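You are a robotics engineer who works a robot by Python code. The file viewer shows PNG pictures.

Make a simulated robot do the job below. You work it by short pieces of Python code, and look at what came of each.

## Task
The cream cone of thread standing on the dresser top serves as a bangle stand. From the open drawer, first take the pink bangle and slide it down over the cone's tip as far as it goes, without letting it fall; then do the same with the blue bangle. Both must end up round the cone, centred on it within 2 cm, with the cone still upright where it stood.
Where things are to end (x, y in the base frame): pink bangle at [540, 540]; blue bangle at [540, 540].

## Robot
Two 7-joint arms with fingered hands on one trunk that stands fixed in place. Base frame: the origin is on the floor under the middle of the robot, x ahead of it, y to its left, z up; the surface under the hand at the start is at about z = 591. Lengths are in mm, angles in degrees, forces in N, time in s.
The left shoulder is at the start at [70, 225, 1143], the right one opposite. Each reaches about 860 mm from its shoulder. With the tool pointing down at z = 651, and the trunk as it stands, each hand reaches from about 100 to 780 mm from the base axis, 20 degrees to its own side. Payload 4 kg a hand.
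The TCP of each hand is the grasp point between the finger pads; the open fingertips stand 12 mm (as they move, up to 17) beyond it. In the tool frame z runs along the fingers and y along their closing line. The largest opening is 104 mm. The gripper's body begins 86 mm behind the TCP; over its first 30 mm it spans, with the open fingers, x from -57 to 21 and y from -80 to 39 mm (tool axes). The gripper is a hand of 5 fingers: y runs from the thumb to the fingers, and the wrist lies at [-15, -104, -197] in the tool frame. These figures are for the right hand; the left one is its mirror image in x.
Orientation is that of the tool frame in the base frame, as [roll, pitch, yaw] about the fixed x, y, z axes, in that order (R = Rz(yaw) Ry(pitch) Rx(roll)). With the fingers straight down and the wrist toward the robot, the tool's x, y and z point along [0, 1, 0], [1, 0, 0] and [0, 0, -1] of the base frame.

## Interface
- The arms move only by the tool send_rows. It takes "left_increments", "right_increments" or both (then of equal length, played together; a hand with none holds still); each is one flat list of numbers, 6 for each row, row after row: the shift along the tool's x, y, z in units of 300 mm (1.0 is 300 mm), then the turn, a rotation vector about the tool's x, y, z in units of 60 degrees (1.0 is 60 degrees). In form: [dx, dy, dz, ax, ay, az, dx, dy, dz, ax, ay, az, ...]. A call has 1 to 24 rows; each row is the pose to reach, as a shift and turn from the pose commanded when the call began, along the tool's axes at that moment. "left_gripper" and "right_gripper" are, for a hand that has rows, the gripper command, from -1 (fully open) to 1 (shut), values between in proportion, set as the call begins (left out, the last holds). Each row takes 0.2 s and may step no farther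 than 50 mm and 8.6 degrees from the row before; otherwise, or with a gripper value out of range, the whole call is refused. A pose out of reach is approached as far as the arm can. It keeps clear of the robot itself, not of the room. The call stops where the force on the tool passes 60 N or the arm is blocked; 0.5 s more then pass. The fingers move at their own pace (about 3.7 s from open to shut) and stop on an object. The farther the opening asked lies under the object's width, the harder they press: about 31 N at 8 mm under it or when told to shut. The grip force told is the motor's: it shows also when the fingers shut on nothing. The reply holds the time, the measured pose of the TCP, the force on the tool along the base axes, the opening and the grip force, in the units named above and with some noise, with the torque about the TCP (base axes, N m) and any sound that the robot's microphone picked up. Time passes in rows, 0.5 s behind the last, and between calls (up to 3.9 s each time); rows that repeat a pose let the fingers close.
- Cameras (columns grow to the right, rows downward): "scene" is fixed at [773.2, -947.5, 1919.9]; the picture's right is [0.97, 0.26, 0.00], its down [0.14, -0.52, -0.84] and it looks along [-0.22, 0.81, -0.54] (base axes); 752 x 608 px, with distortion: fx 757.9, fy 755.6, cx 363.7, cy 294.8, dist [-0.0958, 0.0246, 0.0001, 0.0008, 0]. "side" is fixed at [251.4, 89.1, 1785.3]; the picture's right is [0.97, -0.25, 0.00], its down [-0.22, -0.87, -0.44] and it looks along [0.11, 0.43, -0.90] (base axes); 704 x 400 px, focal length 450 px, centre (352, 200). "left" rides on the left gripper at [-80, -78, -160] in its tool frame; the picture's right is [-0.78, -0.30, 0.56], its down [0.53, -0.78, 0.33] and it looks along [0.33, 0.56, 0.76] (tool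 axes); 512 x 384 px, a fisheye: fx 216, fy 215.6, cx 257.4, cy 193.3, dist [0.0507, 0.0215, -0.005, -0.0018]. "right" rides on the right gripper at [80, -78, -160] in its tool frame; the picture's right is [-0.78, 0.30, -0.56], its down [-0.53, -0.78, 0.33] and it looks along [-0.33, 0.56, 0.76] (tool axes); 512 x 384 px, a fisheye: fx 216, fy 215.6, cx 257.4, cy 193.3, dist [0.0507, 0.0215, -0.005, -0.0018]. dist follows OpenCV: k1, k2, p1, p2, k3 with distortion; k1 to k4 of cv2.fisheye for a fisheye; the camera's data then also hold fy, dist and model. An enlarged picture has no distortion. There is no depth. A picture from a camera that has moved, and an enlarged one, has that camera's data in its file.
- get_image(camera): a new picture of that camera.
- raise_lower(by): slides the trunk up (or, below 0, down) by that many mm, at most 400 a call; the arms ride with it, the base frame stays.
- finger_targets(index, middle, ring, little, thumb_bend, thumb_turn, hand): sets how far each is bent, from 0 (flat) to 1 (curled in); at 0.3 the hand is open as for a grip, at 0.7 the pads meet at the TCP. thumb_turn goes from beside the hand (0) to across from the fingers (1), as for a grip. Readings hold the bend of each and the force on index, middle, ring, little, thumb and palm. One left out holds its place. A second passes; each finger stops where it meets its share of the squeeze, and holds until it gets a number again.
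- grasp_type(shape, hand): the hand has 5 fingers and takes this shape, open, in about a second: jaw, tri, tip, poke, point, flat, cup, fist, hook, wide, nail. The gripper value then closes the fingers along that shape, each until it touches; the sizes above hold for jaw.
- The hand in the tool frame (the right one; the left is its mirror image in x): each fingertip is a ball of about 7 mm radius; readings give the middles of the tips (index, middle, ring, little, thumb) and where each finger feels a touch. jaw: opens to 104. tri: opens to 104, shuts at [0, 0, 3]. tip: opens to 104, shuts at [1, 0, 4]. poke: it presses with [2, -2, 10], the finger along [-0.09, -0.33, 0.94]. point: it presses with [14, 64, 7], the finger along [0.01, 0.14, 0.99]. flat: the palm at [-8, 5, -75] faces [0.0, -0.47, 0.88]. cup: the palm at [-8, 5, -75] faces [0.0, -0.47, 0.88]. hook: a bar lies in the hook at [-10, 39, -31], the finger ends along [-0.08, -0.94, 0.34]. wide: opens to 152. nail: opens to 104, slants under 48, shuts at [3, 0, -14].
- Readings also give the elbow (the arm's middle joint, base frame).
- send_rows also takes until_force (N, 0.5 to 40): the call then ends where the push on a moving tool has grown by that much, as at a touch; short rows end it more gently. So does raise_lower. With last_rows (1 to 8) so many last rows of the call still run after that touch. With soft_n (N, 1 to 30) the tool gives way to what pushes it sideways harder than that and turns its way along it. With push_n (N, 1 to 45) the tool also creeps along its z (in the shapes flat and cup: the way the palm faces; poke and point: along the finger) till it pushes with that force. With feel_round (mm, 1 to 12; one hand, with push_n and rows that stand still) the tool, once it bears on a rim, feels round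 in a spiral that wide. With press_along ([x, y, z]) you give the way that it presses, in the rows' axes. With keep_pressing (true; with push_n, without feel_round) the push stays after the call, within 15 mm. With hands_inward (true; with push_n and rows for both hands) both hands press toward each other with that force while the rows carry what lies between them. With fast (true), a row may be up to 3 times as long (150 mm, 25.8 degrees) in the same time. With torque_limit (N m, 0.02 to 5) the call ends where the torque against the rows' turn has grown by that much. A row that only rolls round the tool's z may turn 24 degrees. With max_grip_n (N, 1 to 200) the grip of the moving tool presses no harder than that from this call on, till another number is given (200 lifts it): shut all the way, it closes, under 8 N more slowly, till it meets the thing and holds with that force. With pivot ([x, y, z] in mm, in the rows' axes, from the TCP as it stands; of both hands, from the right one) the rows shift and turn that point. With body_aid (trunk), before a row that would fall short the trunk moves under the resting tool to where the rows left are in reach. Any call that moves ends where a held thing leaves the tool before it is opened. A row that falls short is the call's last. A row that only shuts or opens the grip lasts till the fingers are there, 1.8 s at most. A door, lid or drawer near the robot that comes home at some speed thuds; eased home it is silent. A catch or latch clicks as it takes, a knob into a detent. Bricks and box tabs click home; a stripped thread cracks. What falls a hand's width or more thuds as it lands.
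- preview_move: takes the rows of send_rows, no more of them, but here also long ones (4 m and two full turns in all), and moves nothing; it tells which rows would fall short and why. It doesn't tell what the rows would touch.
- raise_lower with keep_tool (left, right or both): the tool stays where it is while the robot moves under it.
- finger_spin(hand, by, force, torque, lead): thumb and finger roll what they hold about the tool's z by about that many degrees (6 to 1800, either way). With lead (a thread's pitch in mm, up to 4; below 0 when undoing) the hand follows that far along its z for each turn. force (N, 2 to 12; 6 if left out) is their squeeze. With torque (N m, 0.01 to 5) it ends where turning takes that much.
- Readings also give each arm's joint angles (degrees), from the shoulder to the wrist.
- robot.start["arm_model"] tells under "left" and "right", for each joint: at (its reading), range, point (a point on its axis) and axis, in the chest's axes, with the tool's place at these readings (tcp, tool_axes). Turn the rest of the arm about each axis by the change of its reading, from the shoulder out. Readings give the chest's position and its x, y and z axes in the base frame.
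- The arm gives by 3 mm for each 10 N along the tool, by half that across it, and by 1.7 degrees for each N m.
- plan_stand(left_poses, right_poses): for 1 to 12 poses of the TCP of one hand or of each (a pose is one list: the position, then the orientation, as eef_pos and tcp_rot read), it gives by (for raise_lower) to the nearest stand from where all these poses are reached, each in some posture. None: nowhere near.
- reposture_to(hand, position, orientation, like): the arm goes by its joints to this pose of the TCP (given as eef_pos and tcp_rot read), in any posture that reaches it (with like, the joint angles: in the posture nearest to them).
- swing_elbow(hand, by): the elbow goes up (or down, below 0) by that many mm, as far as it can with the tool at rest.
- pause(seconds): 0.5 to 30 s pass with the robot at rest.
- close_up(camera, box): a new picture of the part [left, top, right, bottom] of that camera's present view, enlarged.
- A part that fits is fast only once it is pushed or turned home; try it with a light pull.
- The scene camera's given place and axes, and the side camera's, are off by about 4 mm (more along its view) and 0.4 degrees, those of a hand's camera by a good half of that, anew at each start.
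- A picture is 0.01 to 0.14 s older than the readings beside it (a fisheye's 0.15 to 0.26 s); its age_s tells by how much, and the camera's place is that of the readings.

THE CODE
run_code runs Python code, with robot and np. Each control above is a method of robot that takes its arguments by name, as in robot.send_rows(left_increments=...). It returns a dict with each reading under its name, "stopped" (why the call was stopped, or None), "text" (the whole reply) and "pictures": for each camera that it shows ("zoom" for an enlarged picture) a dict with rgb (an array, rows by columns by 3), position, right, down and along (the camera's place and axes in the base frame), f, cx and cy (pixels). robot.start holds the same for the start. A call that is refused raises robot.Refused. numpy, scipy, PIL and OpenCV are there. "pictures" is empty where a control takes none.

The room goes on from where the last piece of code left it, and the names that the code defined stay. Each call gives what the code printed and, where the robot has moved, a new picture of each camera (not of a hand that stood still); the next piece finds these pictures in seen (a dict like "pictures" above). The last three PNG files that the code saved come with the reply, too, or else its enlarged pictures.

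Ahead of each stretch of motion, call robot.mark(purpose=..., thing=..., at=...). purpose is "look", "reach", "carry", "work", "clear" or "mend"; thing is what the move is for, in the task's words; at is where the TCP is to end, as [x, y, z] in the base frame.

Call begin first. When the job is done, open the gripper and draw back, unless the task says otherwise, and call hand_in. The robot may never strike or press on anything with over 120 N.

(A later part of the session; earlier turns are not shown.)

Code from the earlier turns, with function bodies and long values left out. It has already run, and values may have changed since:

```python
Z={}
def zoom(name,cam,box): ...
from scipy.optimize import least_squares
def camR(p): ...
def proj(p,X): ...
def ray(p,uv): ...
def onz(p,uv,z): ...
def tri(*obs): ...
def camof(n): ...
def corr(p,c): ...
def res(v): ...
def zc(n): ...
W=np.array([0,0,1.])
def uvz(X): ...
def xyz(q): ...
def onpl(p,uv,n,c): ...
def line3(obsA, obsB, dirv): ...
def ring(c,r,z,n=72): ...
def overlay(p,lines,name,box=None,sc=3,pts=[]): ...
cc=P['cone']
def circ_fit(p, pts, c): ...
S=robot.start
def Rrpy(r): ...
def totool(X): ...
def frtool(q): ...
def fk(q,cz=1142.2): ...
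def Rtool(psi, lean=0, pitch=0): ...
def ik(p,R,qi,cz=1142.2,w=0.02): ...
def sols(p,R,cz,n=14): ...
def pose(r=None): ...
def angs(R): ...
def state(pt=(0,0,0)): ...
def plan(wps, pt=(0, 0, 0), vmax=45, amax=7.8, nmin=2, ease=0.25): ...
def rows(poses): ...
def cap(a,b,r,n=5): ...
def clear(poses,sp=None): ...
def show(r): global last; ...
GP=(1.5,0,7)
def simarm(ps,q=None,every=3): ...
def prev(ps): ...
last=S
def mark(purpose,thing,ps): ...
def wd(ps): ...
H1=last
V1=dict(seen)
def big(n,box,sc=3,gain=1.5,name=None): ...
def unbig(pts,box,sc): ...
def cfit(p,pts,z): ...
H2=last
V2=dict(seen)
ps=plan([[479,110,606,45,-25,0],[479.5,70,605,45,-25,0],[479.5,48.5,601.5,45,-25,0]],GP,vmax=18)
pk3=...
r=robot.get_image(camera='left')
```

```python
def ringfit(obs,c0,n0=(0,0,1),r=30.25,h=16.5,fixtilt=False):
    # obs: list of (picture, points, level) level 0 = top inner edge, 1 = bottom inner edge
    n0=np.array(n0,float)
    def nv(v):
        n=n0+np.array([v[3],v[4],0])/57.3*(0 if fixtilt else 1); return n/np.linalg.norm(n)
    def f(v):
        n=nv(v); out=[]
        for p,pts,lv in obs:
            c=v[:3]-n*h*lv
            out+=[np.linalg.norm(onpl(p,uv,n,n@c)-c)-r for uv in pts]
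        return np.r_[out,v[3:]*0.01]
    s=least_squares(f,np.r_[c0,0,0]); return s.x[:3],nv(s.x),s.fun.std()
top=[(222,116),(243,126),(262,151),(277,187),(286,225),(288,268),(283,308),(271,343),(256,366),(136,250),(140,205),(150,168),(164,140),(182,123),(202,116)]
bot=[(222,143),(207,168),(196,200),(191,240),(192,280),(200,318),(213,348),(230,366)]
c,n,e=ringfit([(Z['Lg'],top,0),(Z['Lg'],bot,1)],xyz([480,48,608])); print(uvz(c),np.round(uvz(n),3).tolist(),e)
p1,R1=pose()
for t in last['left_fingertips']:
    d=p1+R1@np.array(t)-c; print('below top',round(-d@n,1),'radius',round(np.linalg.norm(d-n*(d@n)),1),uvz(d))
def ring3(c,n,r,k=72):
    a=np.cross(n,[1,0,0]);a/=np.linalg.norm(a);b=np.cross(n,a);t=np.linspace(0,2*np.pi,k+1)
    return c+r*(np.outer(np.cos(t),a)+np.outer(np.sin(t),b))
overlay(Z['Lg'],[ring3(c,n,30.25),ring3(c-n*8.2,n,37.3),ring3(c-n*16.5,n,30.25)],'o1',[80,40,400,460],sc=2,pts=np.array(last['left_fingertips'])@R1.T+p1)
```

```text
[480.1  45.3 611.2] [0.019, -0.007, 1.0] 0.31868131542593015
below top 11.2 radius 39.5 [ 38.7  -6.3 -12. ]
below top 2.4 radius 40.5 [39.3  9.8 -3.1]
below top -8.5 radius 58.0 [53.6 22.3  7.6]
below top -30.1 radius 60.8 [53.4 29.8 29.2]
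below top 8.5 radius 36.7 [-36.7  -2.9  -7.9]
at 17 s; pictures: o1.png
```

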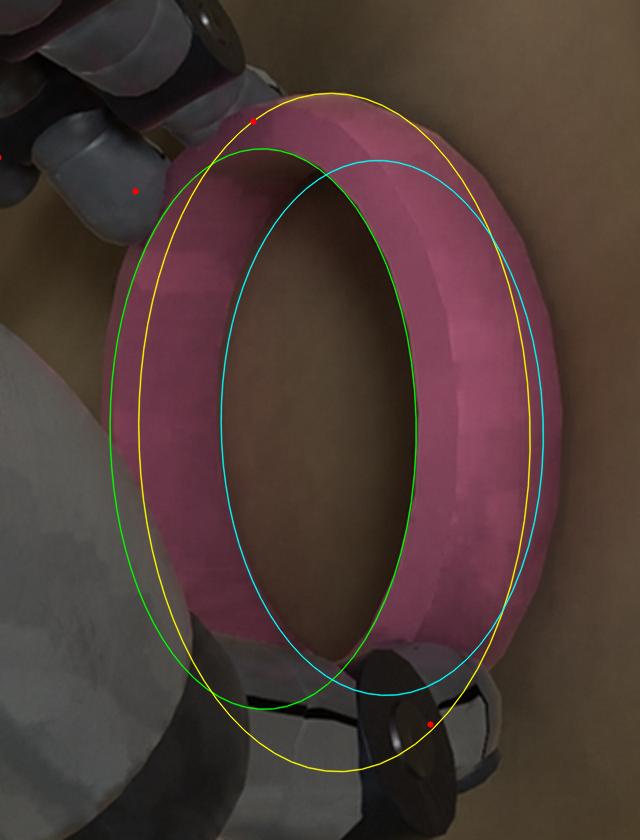

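```python
s=state(GP)
ps=plan([[s[0]-1,s[1],s[2]+30,45,-25,0]],GP,vmax=9)
mark('carry','pink bangle',ps)
show(robot.send_rows(left_increments=rows(ps)))
zoom('Lg2','left',[230,170,310,290])
zoom('sc_g','scene',[255,365,380,465])
```

```text
stopped None t 18.3 state [480.8  43.8 640.1  44.7 -25.    0. ]
time_s: 18.3
left_eef_pos: [309.0, 370.9, 640.1]
left_tcp_rot: [-180.0, -25.0, 134.7]
left_contact_force: [0.4, 0.2, -0.6]
left_moment: [0.02, -0.02, 0.0]
left_gripper_width: 61.2
left_grip_force: 3.2
left_shape: fingers
left_bend: [0.44, 0.45, 0.35, 0.35, 0.47, 0.98]
left_finger forces: [1.0, 2.2, 0.1, 0.1, 3.2, 0.0]
left_fingertips: [[-6.9, 40.5, 5.2], [11.2, 39.4, 4.4], [27.2, 53.7, 0.0], [43.1, 53.5, -16.4], [-4.0, -35.8, 3.4]]
left_touch: [[-7.1, 34.3, 6.6], [11.7, 34.7, 5.4], -, -, [-3.9, -30.7, 2.6]]
left_joint angles: [23.9, 39.8, -89.8, 77.7, 6.9, -79.9, 113.1]
left_elbow: [176.5, 421.0, 1059.0]
left joints allow a turn about the tool's z of: [90.0, -90.0]
trunk travel left (down, up): [-798.0, 142.0]
chest position: [-0.4, 0.4, 1302.4]
elbow uvz [ 422.5  172.9 1059. ]
Lg2 {'position': array([351.3, 215.9, 749.7]), 'right': array([ 0.1, -0.5, -0.8]), 'down': array([-1. , -0.1, -0.1]), 'along': array([-0. ,  0.8, -0.5]), 'f': 860.9, 'cx': 201.0, 'cy': 95.0, 'age_s': 0.194, 'rgb': (512, 512, 3)}
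sc_g {'position': array([ 773.2, -947.5, 1919.9]), 'right': array([1. , 0.3, 0. ]), 'down': array([ 0.1, -0.5, -0.8]), 'along': array([-0.2,  0.8, -0.5]), 'f': 4524.4, 'cx': 654.2, 'cy': -420.9, 'age_s': 0.023, 'rgb': (605, 752, 3)}
at 18 s; pictures: scene, left, side, Lg2.png, sc_g.png
```

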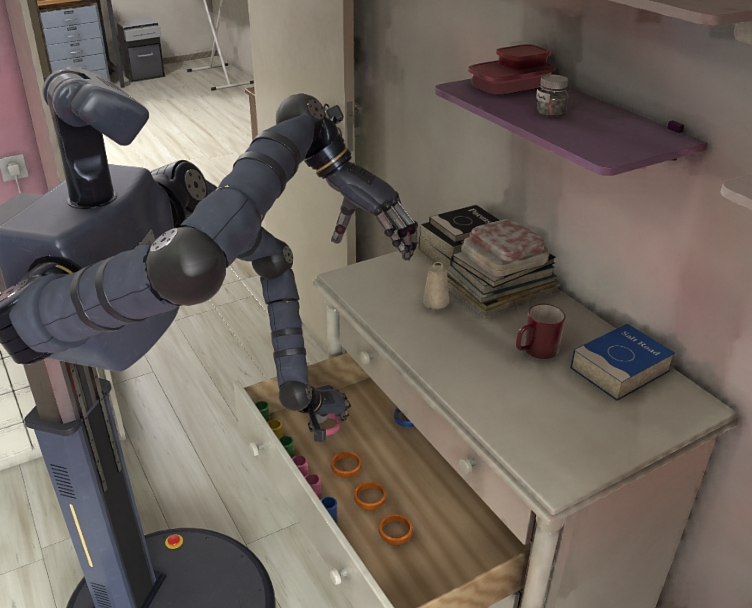

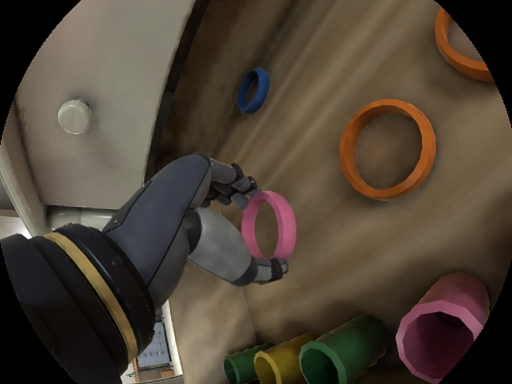

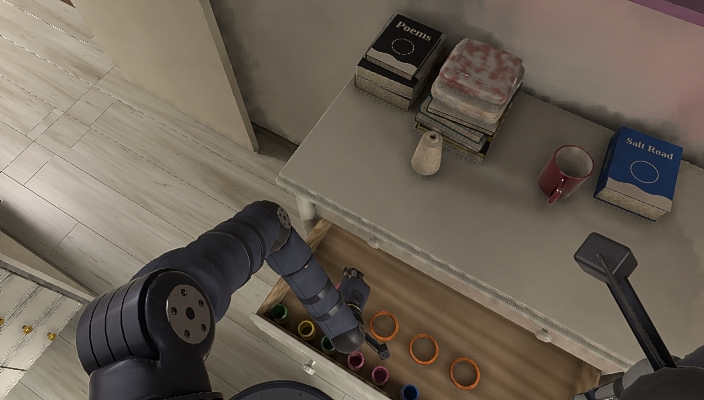

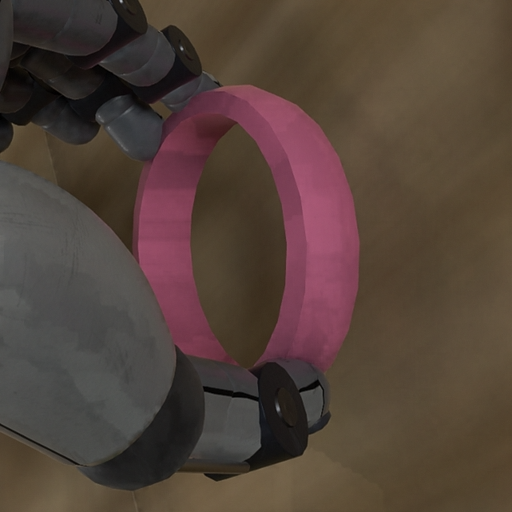

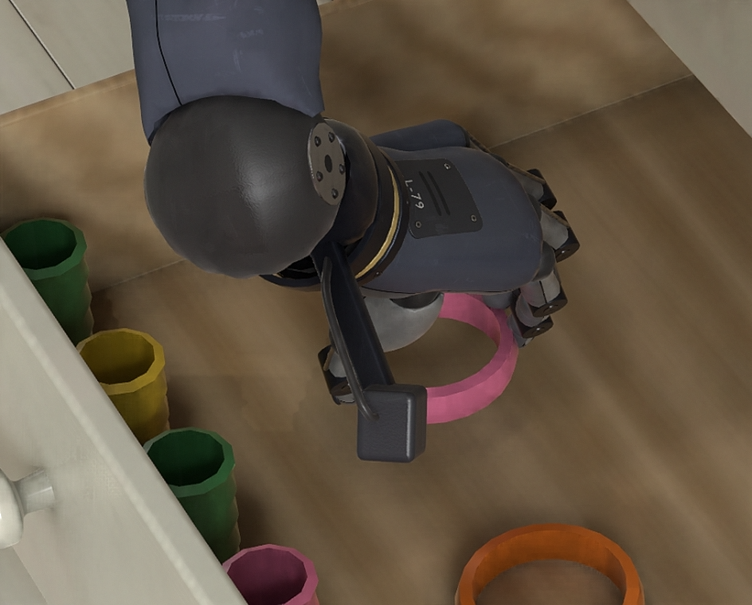

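```python
top2=[(217,114),(239,123),(258,147),(273,181),(283,220),(286,262),(282,304),(271,340),(255,365),(138,250),(140,207),(149,170),(162,141),(179,123),(198,114)]
bot2=[(222,139),(207,164),(196,198),(191,238),(193,280),(201,318),(215,348),(232,365)]
c,n,e=ringfit([(Z['Lg2'],top2,0),(Z['Lg2'],bot2,1)],xyz([480,48,640])); print(uvz(c),np.round(uvz(n),3).tolist(),e)
def campose_tool(p):
    # tool pose implied by the hand camera's data
    Rc=np.array([[-0.78,-0.30,0.56],[0.53,-0.78,0.33],[0.33,0.56,0.76]]); u_,_,vt=np.linalg.svd(Rc); Rc=u_@vt
    R=camR(p).T@Rc; return np.array(p['position'])-R@np.array([-80,-78,-160.]),R
p1,R1=pose(); print((c-p1)@R1, (Z['Lg2']['position']-p1)@R1)
for r_,v_ in[(H1,V1),(H2,V2),(S,S['pictures'])]:
    a,b=pose(r_); print((v_['left']['position']-a)@b, np.round(camR(v_['left'])@b,3).tolist())
RP=(0.5,1,5.5)
WPc=[[470,55,780,36,-21,-7],[476,65,950,10,-13,-21],[545,50,1050,-6,-16,-13],[680,15,1072,-24,-23,-3],[763.5,1.5,1056,-30,-25,0]]
ps=plan(WPc,RP,vmax=38); print(len(ps)); clear(ps); wd(ps); prev(ps[:23]+[(ps[-1][0]-[0,0,110],ps[-1][1])])
```

```text
[482.   44.7 641.9] [0.014, 0.005, 1.0] 0.46046255551440496
[ 1.6  1.2 -1.2] [ -80.5  -79.  -158.5]
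[ -78.7  -78.3 -160.5] [[-0.777, -0.295, 0.555], [0.534, -0.777, 0.334], [0.333, 0.556, 0.761]]
[ -79.5  -77.4 -160.6] [[-0.776, -0.296, 0.557], [0.535, -0.777, 0.332], [0.334, 0.556, 0.761]]
[ -80.2  -78.4 -158.6] [[-0.776, -0.297, 0.557], [0.536, -0.777, 0.332], [0.334, 0.556, 0.761]]
24
{'mold': (15.7, 9, [29.0, 61.0, -22.0]), 'top': (28.6, 9, [29.0, 61.0, -22.0]), 'knob': (28.7, 6, [10.0, 64.0, -42.0]), 'cups': (28.7, 2, [0.0, -59.0, 2.0]), 'books': (15.6, 23, [43.0, 56.0, -20.0])}
wrist dist [520, 511, 494, 471, 442, 407, 371, 338, 310, 290, 275, 260, 255, 260, 275, 299, 326, 356, 387, 414, 435, 450, 459, 462]
every row is in reach
at 18 s; pictures: scene, side
```

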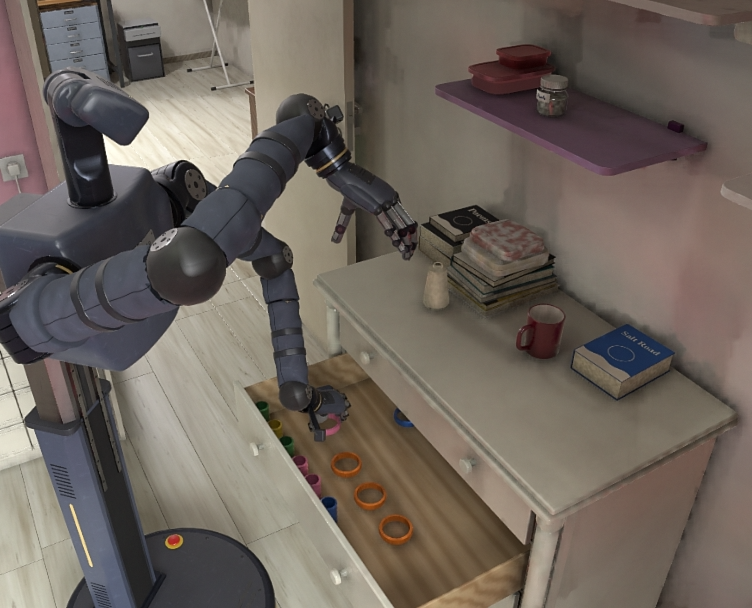

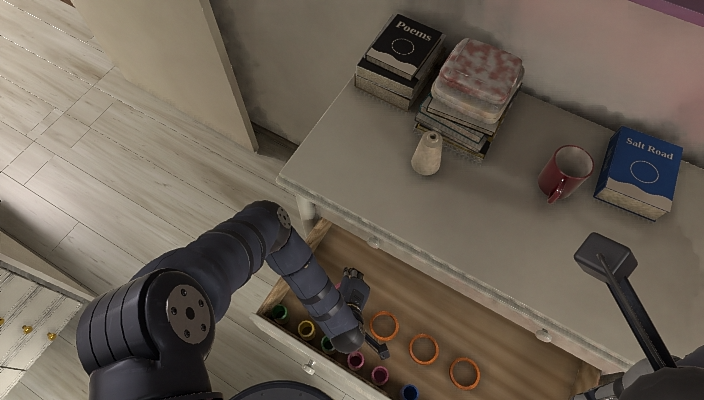

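```python
RP=(-0.8,2.2,5.5)
WPc=[[470,52,780,36,-21,-7],[476,55,950,9,-13,-22],[552,40,1050,-7,-16,-14],[680,12,1072,-24,-23,-3],[763.5,1.5,1056,-30,-25,0]]
ps=plan(WPc,RP,vmax=39); print(len(ps)); clear(ps); wd(ps)
t=robot.preview_move(left_increments=rows(ps))['text']; print(t)
if t.startswith('every'):
    mark('carry','pink bangle',ps)
    show(robot.send_rows(left_increments=rows(ps)))
    zoom('Lj','left',[225,165,375,305])
    zoom('sc_c','scene',[375,215,500,315])
    zoom('sd_c','side',[365,105,505,185])
```

```text
23
{'mold': (17.2, 8, [29.0, 61.0, -22.0]), 'top': (28.4, 9, [43.0, 56.0, -20.0]), 'knob': (29.3, 6, [10.0, 64.0, -42.0]), 'cups': (28.8, 2, [0.0, -59.0, 2.0]), 'books': (15.0, 22, [43.0, 56.0, -20.0])}
wrist dist [520, 509, 492, 467, 435, 398, 361, 329, 304, 287, 272, 262, 264, 275, 296, 321, 350, 381, 410, 433, 449, 459, 462]
every row is in reach
left fingertips at the last pose, as now bent (base frame): [[568.0, 518.0, 1050.0], [574.0, 532.0, 1060.0], [593.0, 536.0, 1070.0], [597.0, 542.0, 1092.0], [503.0, 558.0, 1055.0]]
stopped None t 23.3 state [ 760.8    4.5 1059.7  -29.6  -24.8   -0.1]
time_s: 23.3
left_eef_pos: [534.8, 541.2, 1059.7]
left_tcp_rot: [-179.9, -24.8, 60.4]
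left_contact_force: [-0.1, 0.6, -0.1]
left_moment: [-0.03, -0.01, 0.02]
left_gripper_width: 61.2
left_grip_force: 3.5
left_shape: fingers
left_bend: [0.44, 0.45, 0.35, 0.35, 0.47, 0.98]
left_finger forces: [1.1, 2.2, 0.1, 0.0, 3.3, 0.0]
left_fingertips: [[-6.9, 40.5, 5.2], [11.2, 39.4, 4.4], [27.2, 53.7, 0.0], [43.1, 53.5, -16.4], [-4.0, -35.8, 3.4]]
left_touch: [[-7.7, 34.5, 5.9], [11.7, 34.3, 5.6], -, -, [-2.5, -30.2, 2.6]]
left_joint angles: [56.8, 87.2, -65.4, 95.1, 79.4, -38.6, -25.7]
left_elbow: [101.1, 554.2, 1293.1]
left joints allow a turn about the tool's z of: [150.0, -180.0]
trunk travel left (down, up): [-798.0, 142.0]
chest position: [-1.1, -0.4, 1304.1]
elbow uvz [ 463.4  320.4 1293.1]
Lj {'position': array([ 397.5,  459.6, 1170.5]), 'right': array([-0.5, -0.3, -0.8]), 'down': array([-0.4,  0.9, -0.1]), 'along': array([ 0.8,  0.3, -0.6]), 'f': 632.7, 'cx': 103.0, 'cy': 106.9, 'age_s': 0.179, 'rgb': (512, 512, 3)}
sc_c {'position': array([ 773.2, -947.5, 1919.9]), 'right': array([1. , 0.3, 0. ]), 'down': array([ 0.1, -0.5, -0.8]), 'along': array([-0.2,  0.8, -0.5]), 'f': 4540.7, 'cx': -67.9, 'cy': 482.5, 'age_s': 0.041, 'rgb': (605, 752, 3)}
sd_c {'position': array([ 251.4,   89.1, 1785.3]), 'right': array([ 1. , -0.2,  0. ]), 'down': array([-0.2, -0.9, -0.4]), 'along': array([ 0.1,  0.4, -0.9]), 'f': 2247.5, 'cx': -63.0, 'cy': 475.0, 'age_s': 0.04, 'rgb': (400, 704, 3)}
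at 23 s; pictures: scene, left, side, Lj.png, sc_c.png, sd_c.png
```

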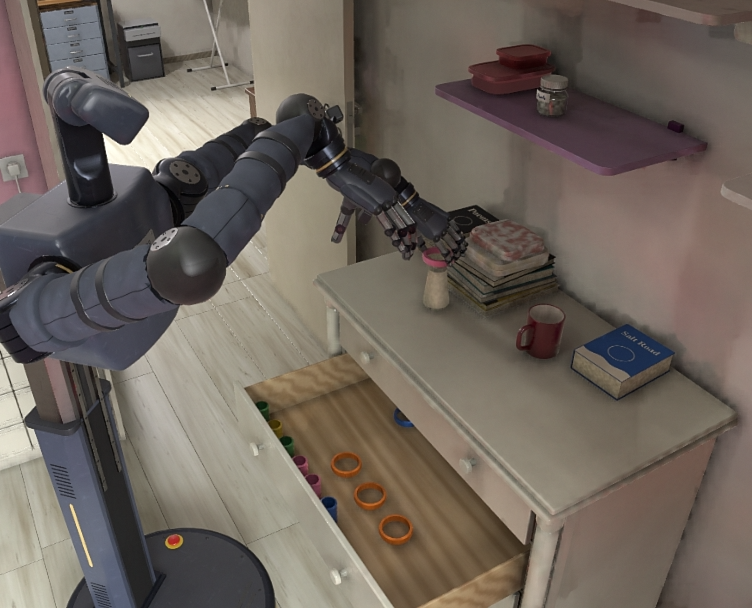

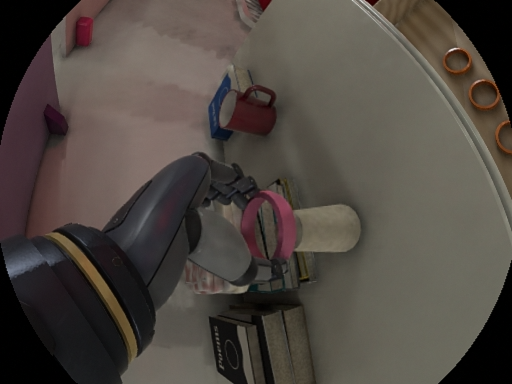

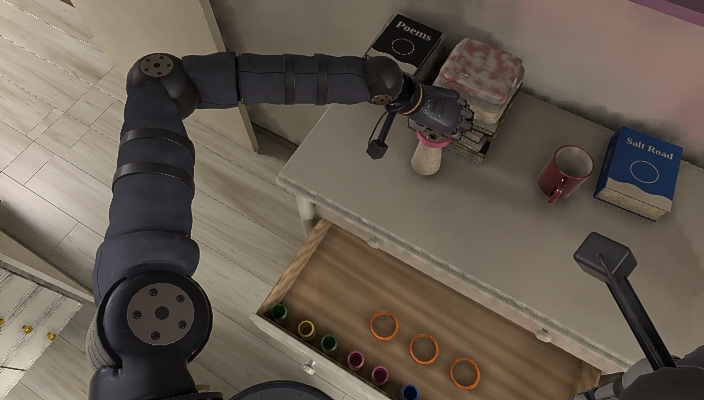

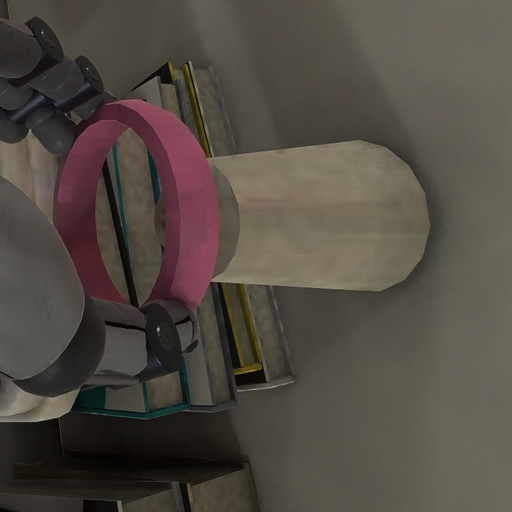

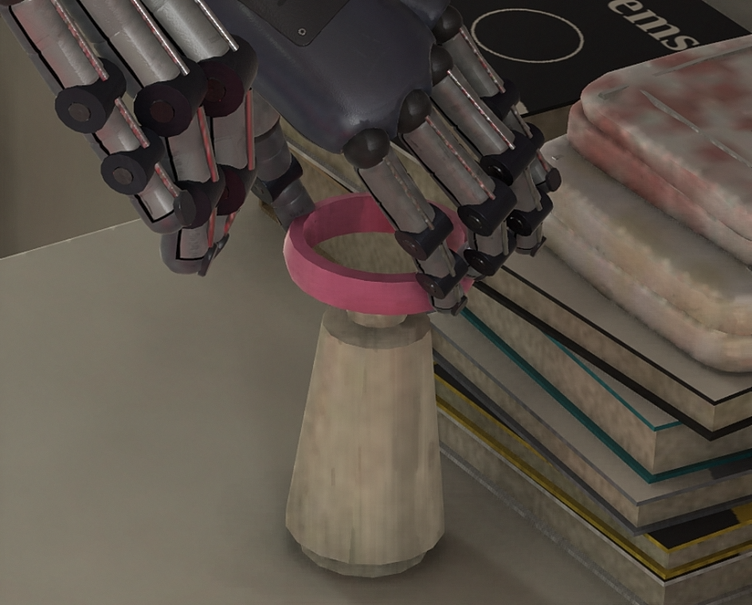

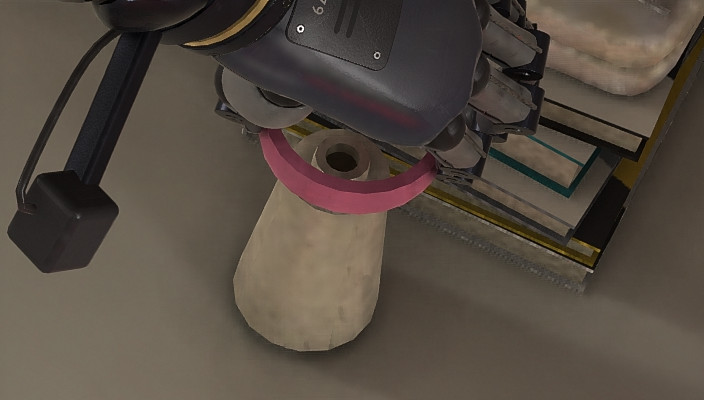

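```python
p1,R1=pose()
ct=p1+R1@np.array([2.1,2.2,-2.7]); n=R1@np.array([.423,0.012,-.906]); print('ring top',uvz(ct),np.round(uvz(n),3).tolist())
def conel(cc,dz=0): return [ring(cc,11.2,1033.5+dz),ring(cc,21.2,1024+dz),ring(cc,32,932+dz)]
def ringl(c,n): return [ring3(c,n,30.25),ring3(c-n*16.5,n,30.25),ring3(c,n,35.5)]
overlay(zc('sc_c'),ringl(ct,n)+conel(cc),'o1',[260,170,500,400],sc=4)
overlay(zc('sd_c'),ringl(ct,n)+conel(cc),'o2',[230,90,470,240],sc=4)
overlay(Z['Lj'],ringl(ct,n)+conel(cc),'o3',[40,80,450,330],sc=3)
```

```text
ring top [ 762.2    2.6 1063. ] [0.007, -0.012, 1.0]
at 23 s; pictures: o1.png, o2.png, o3.png
```

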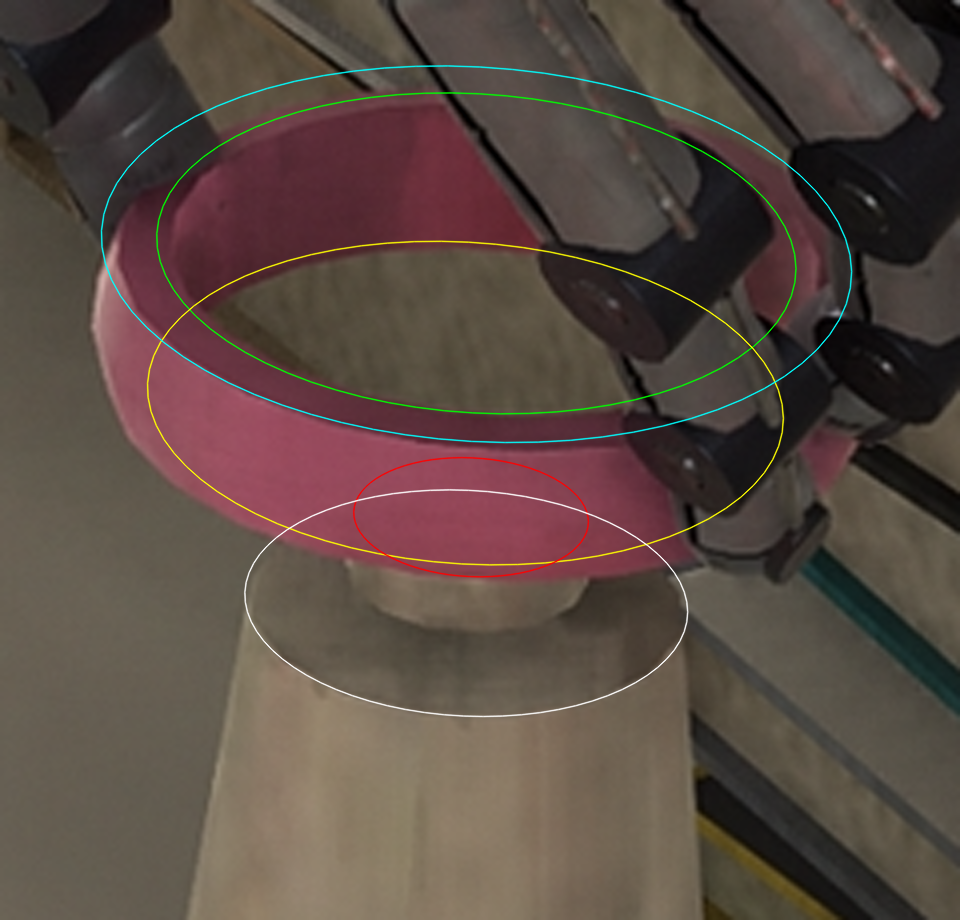

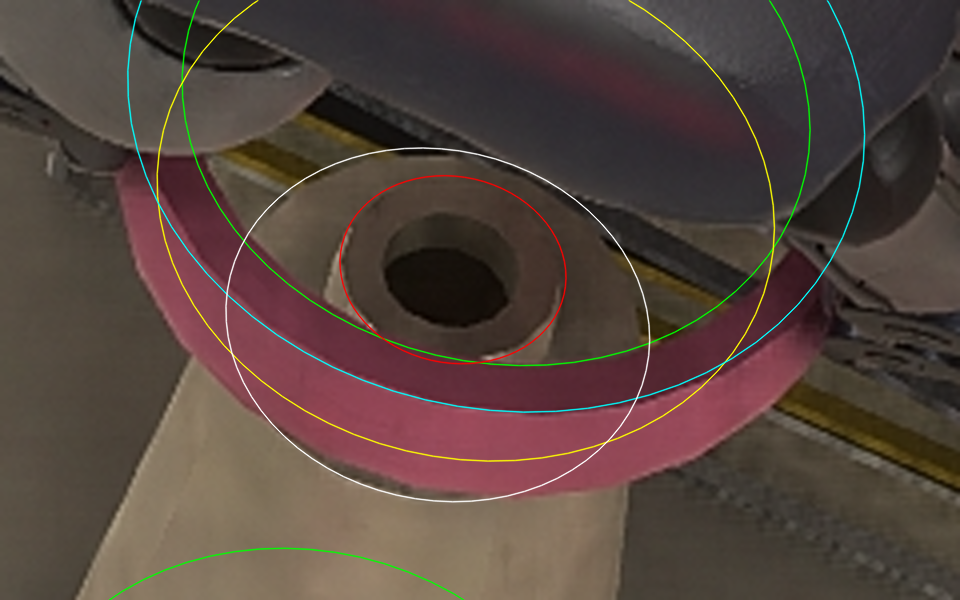

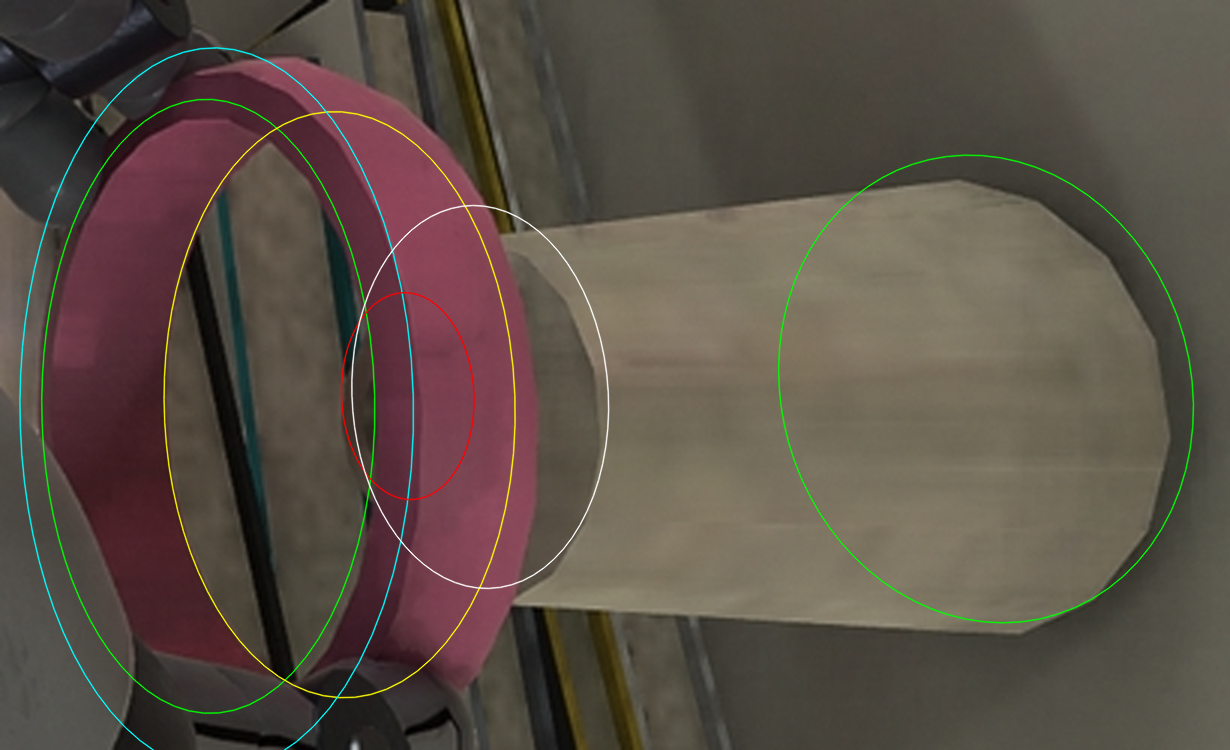

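```python
sc_top=unbig([(170,250),(178,215),(210,175),(270,137),(350,113),(435,103),(190,300),(240,345),(320,385),(410,407),(510,414),(610,408)],[260,170],4)
sc_bot=unbig([(240,290),(300,264),(380,250),(460,247),(530,252)],[260,170],4)
sd_top=unbig([(205,160),(235,228),(300,298),(380,341),(470,362),(560,362),(650,343),(730,305),(785,255)],[230,90],4)
c,n,e=ringfit([(zc('sc_c'),sc_top,0),(zc('sc_c'),sc_bot,1),(zc('sd_c'),sd_top,0)],ct); print('fixed',uvz(c),np.round(uvz(n),3).tolist(),e,'cone',uvz(cc))
h_top=unbig([(228,118),(270,140),(310,190),(342,262),(365,350),(375,440),(370,535),(345,615),(312,672),(52,360),(64,280),(92,210),(130,152),(178,122)],[40,80],3)
h_bot=unbig([(222,185),(195,235),(175,300),(165,380),(168,470),(188,560),(222,630)],[40,80],3)
c,n,e=ringfit([(Z['Lj'],h_top,0),(Z['Lj'],h_bot,1)],ct); print('hand',uvz(c),np.round(uvz(n),3).tolist(),e)
cb_=unbig([(960,180),(1037,201),(1108,256),(1156,341),(1170,437),(1148,528),(1094,597),(1021,633)],[40,80],3)
ct_=unbig([(525,252),(566,297),(594,368),(601,450),(587,523),(553,576)],[40,80],3)
def conefit(obs,c0):
    f=lambda v:np.concatenate([[np.linalg.norm(onz(p,uv,z+v[2])[:2]-v[:2])-r for uv in pts] for p,pts,z,r in obs])
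    s=least_squares(f,[c0[0],c0[1],0]); return uvz(s.x),round(s.fun.std(),2)
print(conefit([(Z['Lj'],cb_,932,32),(Z['Lj'],ct_,1024,21.4)],cc))
for z in(928,932,936): print(cfit(Z['Lj'],cb_,z))
for z in(1020,1024,1028): print(cfit(Z['Lj'],ct_,z))
```

```text
fixed [ 762.8    1.6 1062.9] [-0.002, 0.002, 1.0] 0.4324041328319339 cone [ 763.3    2.4 1033.6]
hand [ 765.2    3.7 1061. ] [0.005, 0.002, 1.0] 0.505761320231164
(array([769.6,   3.5,  -4.8]), np.float64(0.09))
(array([769. ,   3.6, 928. ]), np.float64(31.85), np.float64(0.08))
(array([766.4,   4.3, 932. ]), np.float64(31.33), np.float64(0.07))
(array([763.7,   5. , 936. ]), np.float64(30.8), np.float64(0.07))
(array([ 769. ,    3.8, 1020. ]), np.float64(21.42), np.float64(0.07))
(array([ 764.6,    4.8, 1024. ]), np.float64(20.85), np.float64(0.07))
(array([ 760.3,    5.9, 1028. ]), np.float64(20.28), np.float64(0.07))
at 23 s; pictures: none, as the robot has not moved
```

```python
def relrows(dl,Rref=None):
    # pure shifts in dresser axes, relative to the commanded pose
    R=pose()[1] if Rref is None else Rref
    out=[]
    for d in dl: out+=list(xyz(d)@R/300)+[0,0,0]
    return [float(x) for x in out]
def markrel(purpose,thing,d): robot.mark(purpose=purpose,thing=thing,at=[round(float(x),1) for x in pose()[0]+xyz(d)])
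Rref=Rtool(-29.8,-24.9,0)
zs=[3,8,13,18,23,28,33,38,43,48,53,58,63,67,70]
dl=[[1.3*min(1,z/20),0.6*min(1,z/20),-z] for z in zs]
markrel('carry','pink bangle',dl[-1])
show(robot.send_rows(left_increments=relrows(dl,Rref),until_force=2))
zoom('Lk','left',[205,165,335,305])
zoom('sc_c','scene',[375,225,500,325])
zoom('sd_c','side',[372,118,489,185])
```

```text
stopped None t 26.7 state [762.1   3.7 988.4 -30.  -24.8  -0.1]
time_s: 26.7
left_eef_pos: [536.3, 541.5, 988.4]
left_tcp_rot: [-179.9, -24.8, 60.0]
left_contact_force: [0.1, 1.4, -0.1]
left_moment: [0.0, -0.02, 0.02]
left_gripper_width: 61.2
left_grip_force: 3.8
left_shape: fingers
left_bend: [0.44, 0.45, 0.35, 0.35, 0.47, 0.98]
left_finger forces: [1.2, 2.2, 0.1, 0.0, 3.3, 0.0]
left_fingertips: [[-6.9, 40.5, 5.2], [11.2, 39.4, 4.4], [27.2, 53.7, 0.0], [43.1, 53.5, -16.4], [-4.0, -35.8, 3.4]]
left_touch: [[-6.8, 33.7, 6.7], [10.6, 33.2, 5.2], -, -, [-3.0, -30.5, 2.8]]
left_joint angles: [50.4, 83.6, -69.2, 90.8, 76.2, -28.5, -24.8]
left_elbow: [117.4, 551.0, 1273.8]
left joints allow a turn about the tool's z of: [160.0, 0.0]
trunk travel left (down, up): [-798.0, 142.0]
chest position: [-1.2, -0.4, 1304.1]
elbow uvz [ 472.6  306.6 1273.8]
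Lk {'position': array([ 397.2,  460.8, 1098. ]), 'right': array([-0.5, -0.3, -0.8]), 'down': array([-0.4,  0.9, -0.1]), 'along': array([ 0.8,  0.3, -0.6]), 'f': 711.3, 'cx': 207.0, 'cy': 97.2, 'age_s': 0.196, 'rgb': (512, 512, 3)}
sc_c {'position': array([ 773.2, -947.5, 1919.9]), 'right': array([1. , 0.3, 0. ]), 'down': array([ 0.1, -0.5, -0.8]), 'along': array([-0.2,  0.8, -0.5]), 'f': 4543.9, 'cx': -68.0, 'cy': 422.0, 'age_s': 0.026, 'rgb': (605, 752, 3)}
sd_c {'position': array([ 251.4,   89.1, 1785.3]), 'right': array([ 1. , -0.2,  0. ]), 'down': array([-0.2, -0.9, -0.4]), 'along': array([ 0.1,  0.4, -0.9]), 'f': 2683.5, 'cx': -116.7, 'cy': 489.6, 'age_s': 0.024, 'rgb': (400, 704, 3)}
at 27 s; pictures: scene, left, side, Lk.png, sc_c.png, sd_c.png
```

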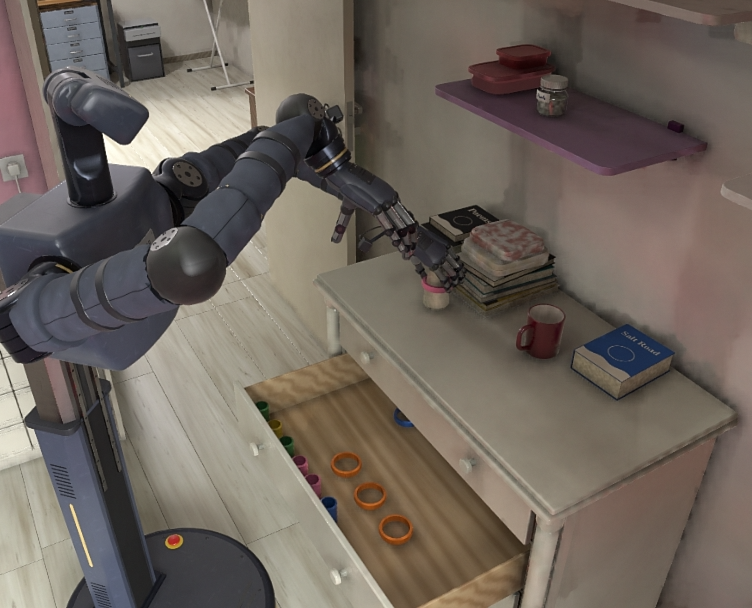

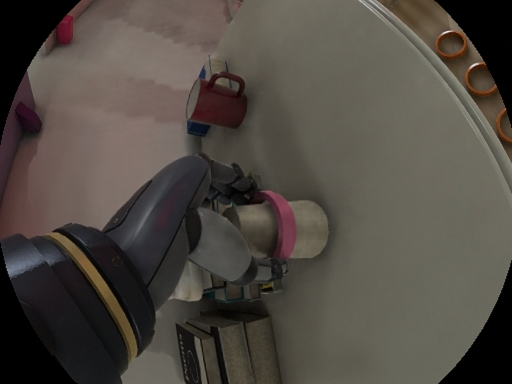

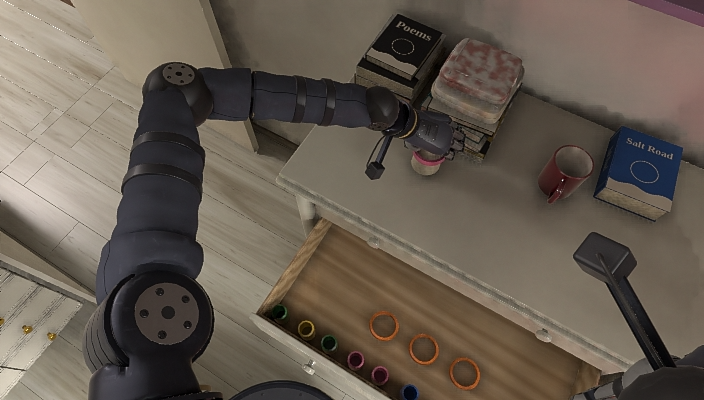

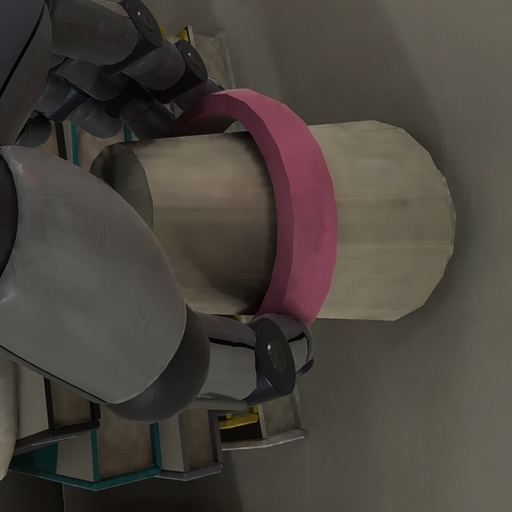

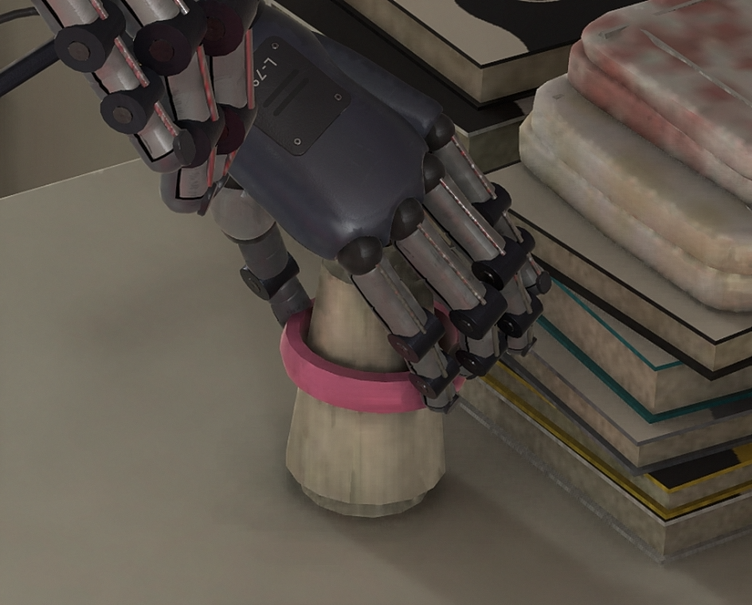

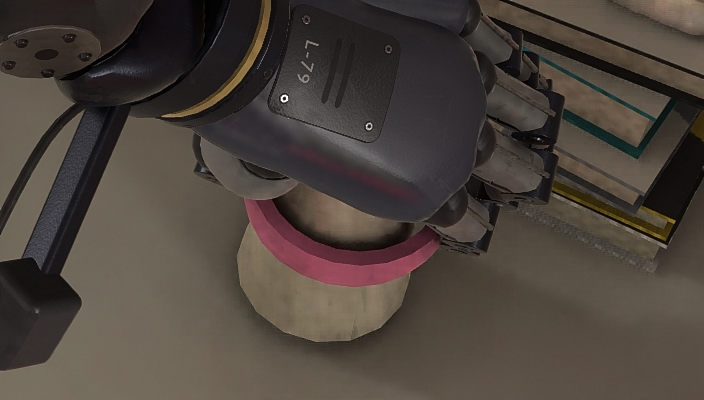

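```python
ct=xyz([763.3,2.4,992.5]); n=W
overlay(zc('sc_c'),ringl(ct,n)+conel(cc),'o1',[260,280,500,530],sc=4)
overlay(zc('sd_c'),ringl(ct,n)+conel(cc),'o2',[220,170,470,360],sc=4)
cb2=[(373,120),(404,128),(430,152),(448,186),(455,226),(452,266),(423,303),(394,321)]
print(cfit(Z['Lk'],[cb2[i] for i in(0,1,2,3,4,6,7)],930))
pc=Z['Lk']; pj=Z['Lj']
print('ring by hand cam',uvz(pc['position']+camR(pc).T@(camR(pj)@(xyz([765.2,3.7,1061.])-pj['position']))))
```

```text
(array([760.1,   4.8, 930. ]), np.float64(30.66), np.float64(0.28))
ring by hand cam [765.3   3.5 988.3]
at 27 s; pictures: o1.png, o2.png
```

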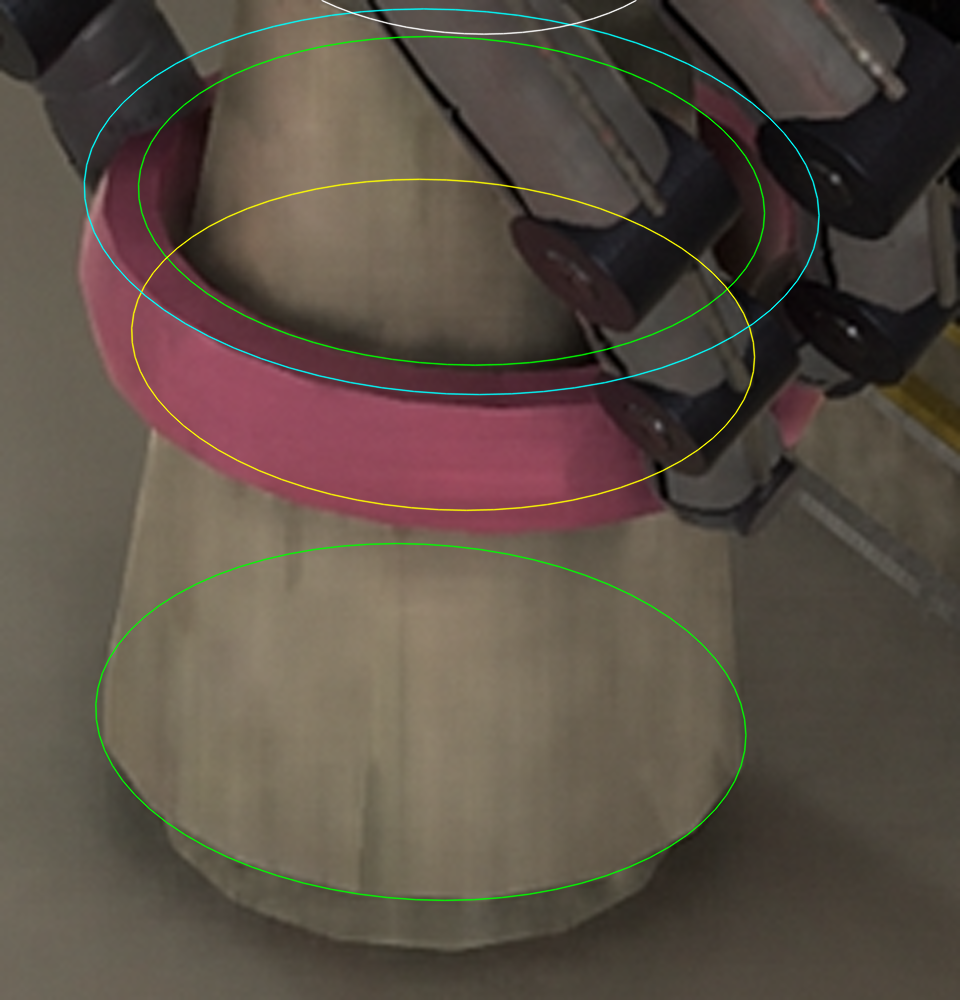

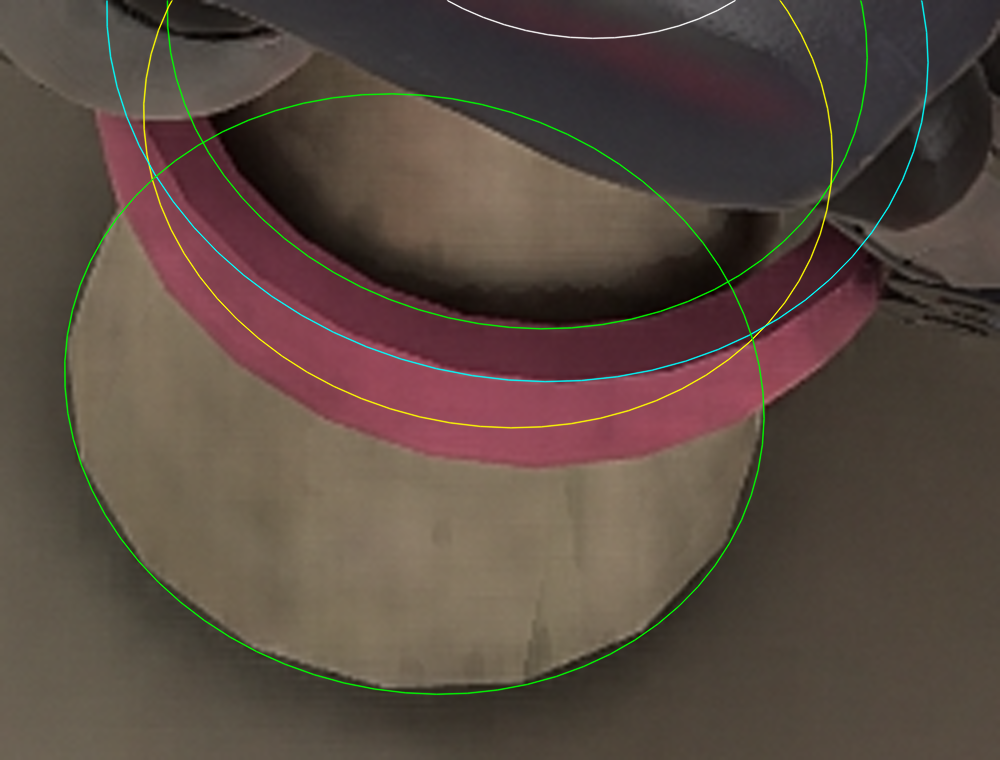

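```python
zs=[3,6,9,12,15,18,20,22]+[22+1.2*i for i in range(1,17)]
dl=[[-0.6*min(1,z/9),0,-z] for z in zs]
markrel('carry','pink bangle',[-0.6,0,-31])
show(robot.send_rows(left_increments=relrows(dl,Rref),until_force=1.5))
zoom('Lk','left',[190,160,320,300])
zoom('sc_c','scene',[375,225,500,325])
zoom('sd_c','side',[372,118,489,185])
```

```text
stopped stopped in row 15 (left hand): the force on the tool changed by as much as was asked; the commanded pose now lies on the row's line, as far along as the tool got t 30.1 state [761.    5.4 962.8 -30.  -24.8  -0.1]
time_s: 30.1
left_eef_pos: [534.3, 541.9, 962.8]
left_tcp_rot: [-179.9, -24.8, 60.0]
left_contact_force: [0.1, 0.5, 0.4]
left_moment: [0.02, 0.01, 0.0]
left_gripper_width: 61.0
left_grip_force: 3.9
left_shape: fingers
left_bend: [0.44, 0.45, 0.35, 0.35, 0.46, 0.98]
left_finger forces: [1.7, 2.1, 0.0, 0.0, 3.6, 0.0]
left_fingertips: [[-6.9, 39.1, 6.0], [11.2, 39.4, 4.4], [27.2, 53.7, 0.0], [43.1, 53.5, -16.4], [-2.7, -37.4, 3.4]]
left_touch: [[-6.9, 33.7, 6.2], [11.8, 34.1, 5.5], -, -, [-3.0, -29.6, 3.1]]
left_joint angles: [48.0, 82.2, -70.2, 89.2, 74.5, -25.1, -23.9]
left_elbow: [121.5, 550.9, 1265.9]
left joints allow a turn about the tool's z of: [0.0, 0.0]
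trunk travel left (down, up): [-798.0, 142.0]
chest position: [-1.3, -0.4, 1304.0]
stopped in row 15 (left hand): the force on the tool changed by as much as was asked; the commanded pose now lies on the row's line, as far along as the tool got
elbow uvz [ 475.5  303.6 1265.9]
Lk {'position': array([ 396.1,  461.2, 1073.2]), 'right': array([-0.5, -0.3, -0.8]), 'down': array([-0.4,  0.9, -0.1]), 'along': array([ 0.8,  0.3, -0.6]), 'f': 724.2, 'cx': 265.2, 'cy': 115.5, 'age_s': 0.174, 'rgb': (512, 512, 3)}
sc_c {'position': array([ 773.2, -947.5, 1919.9]), 'right': array([1. , 0.3, 0. ]), 'down': array([ 0.1, -0.5, -0.8]), 'along': array([-0.2,  0.8, -0.5]), 'f': 4543.9, 'cx': -68.0, 'cy': 422.0, 'age_s': 0.037, 'rgb': (605, 752, 3)}
sd_c {'position': array([ 251.4,   89.1, 1785.3]), 'right': array([ 1. , -0.2,  0. ]), 'down': array([-0.2, -0.9, -0.4]), 'along': array([ 0.1,  0.4, -0.9]), 'f': 2683.5, 'cx': -116.7, 'cy': 489.6, 'age_s': 0.035, 'rgb': (400, 704, 3)}
at 30 s; pictures: scene, left, side, Lk.png, sc_c.png, sd_c.png
```

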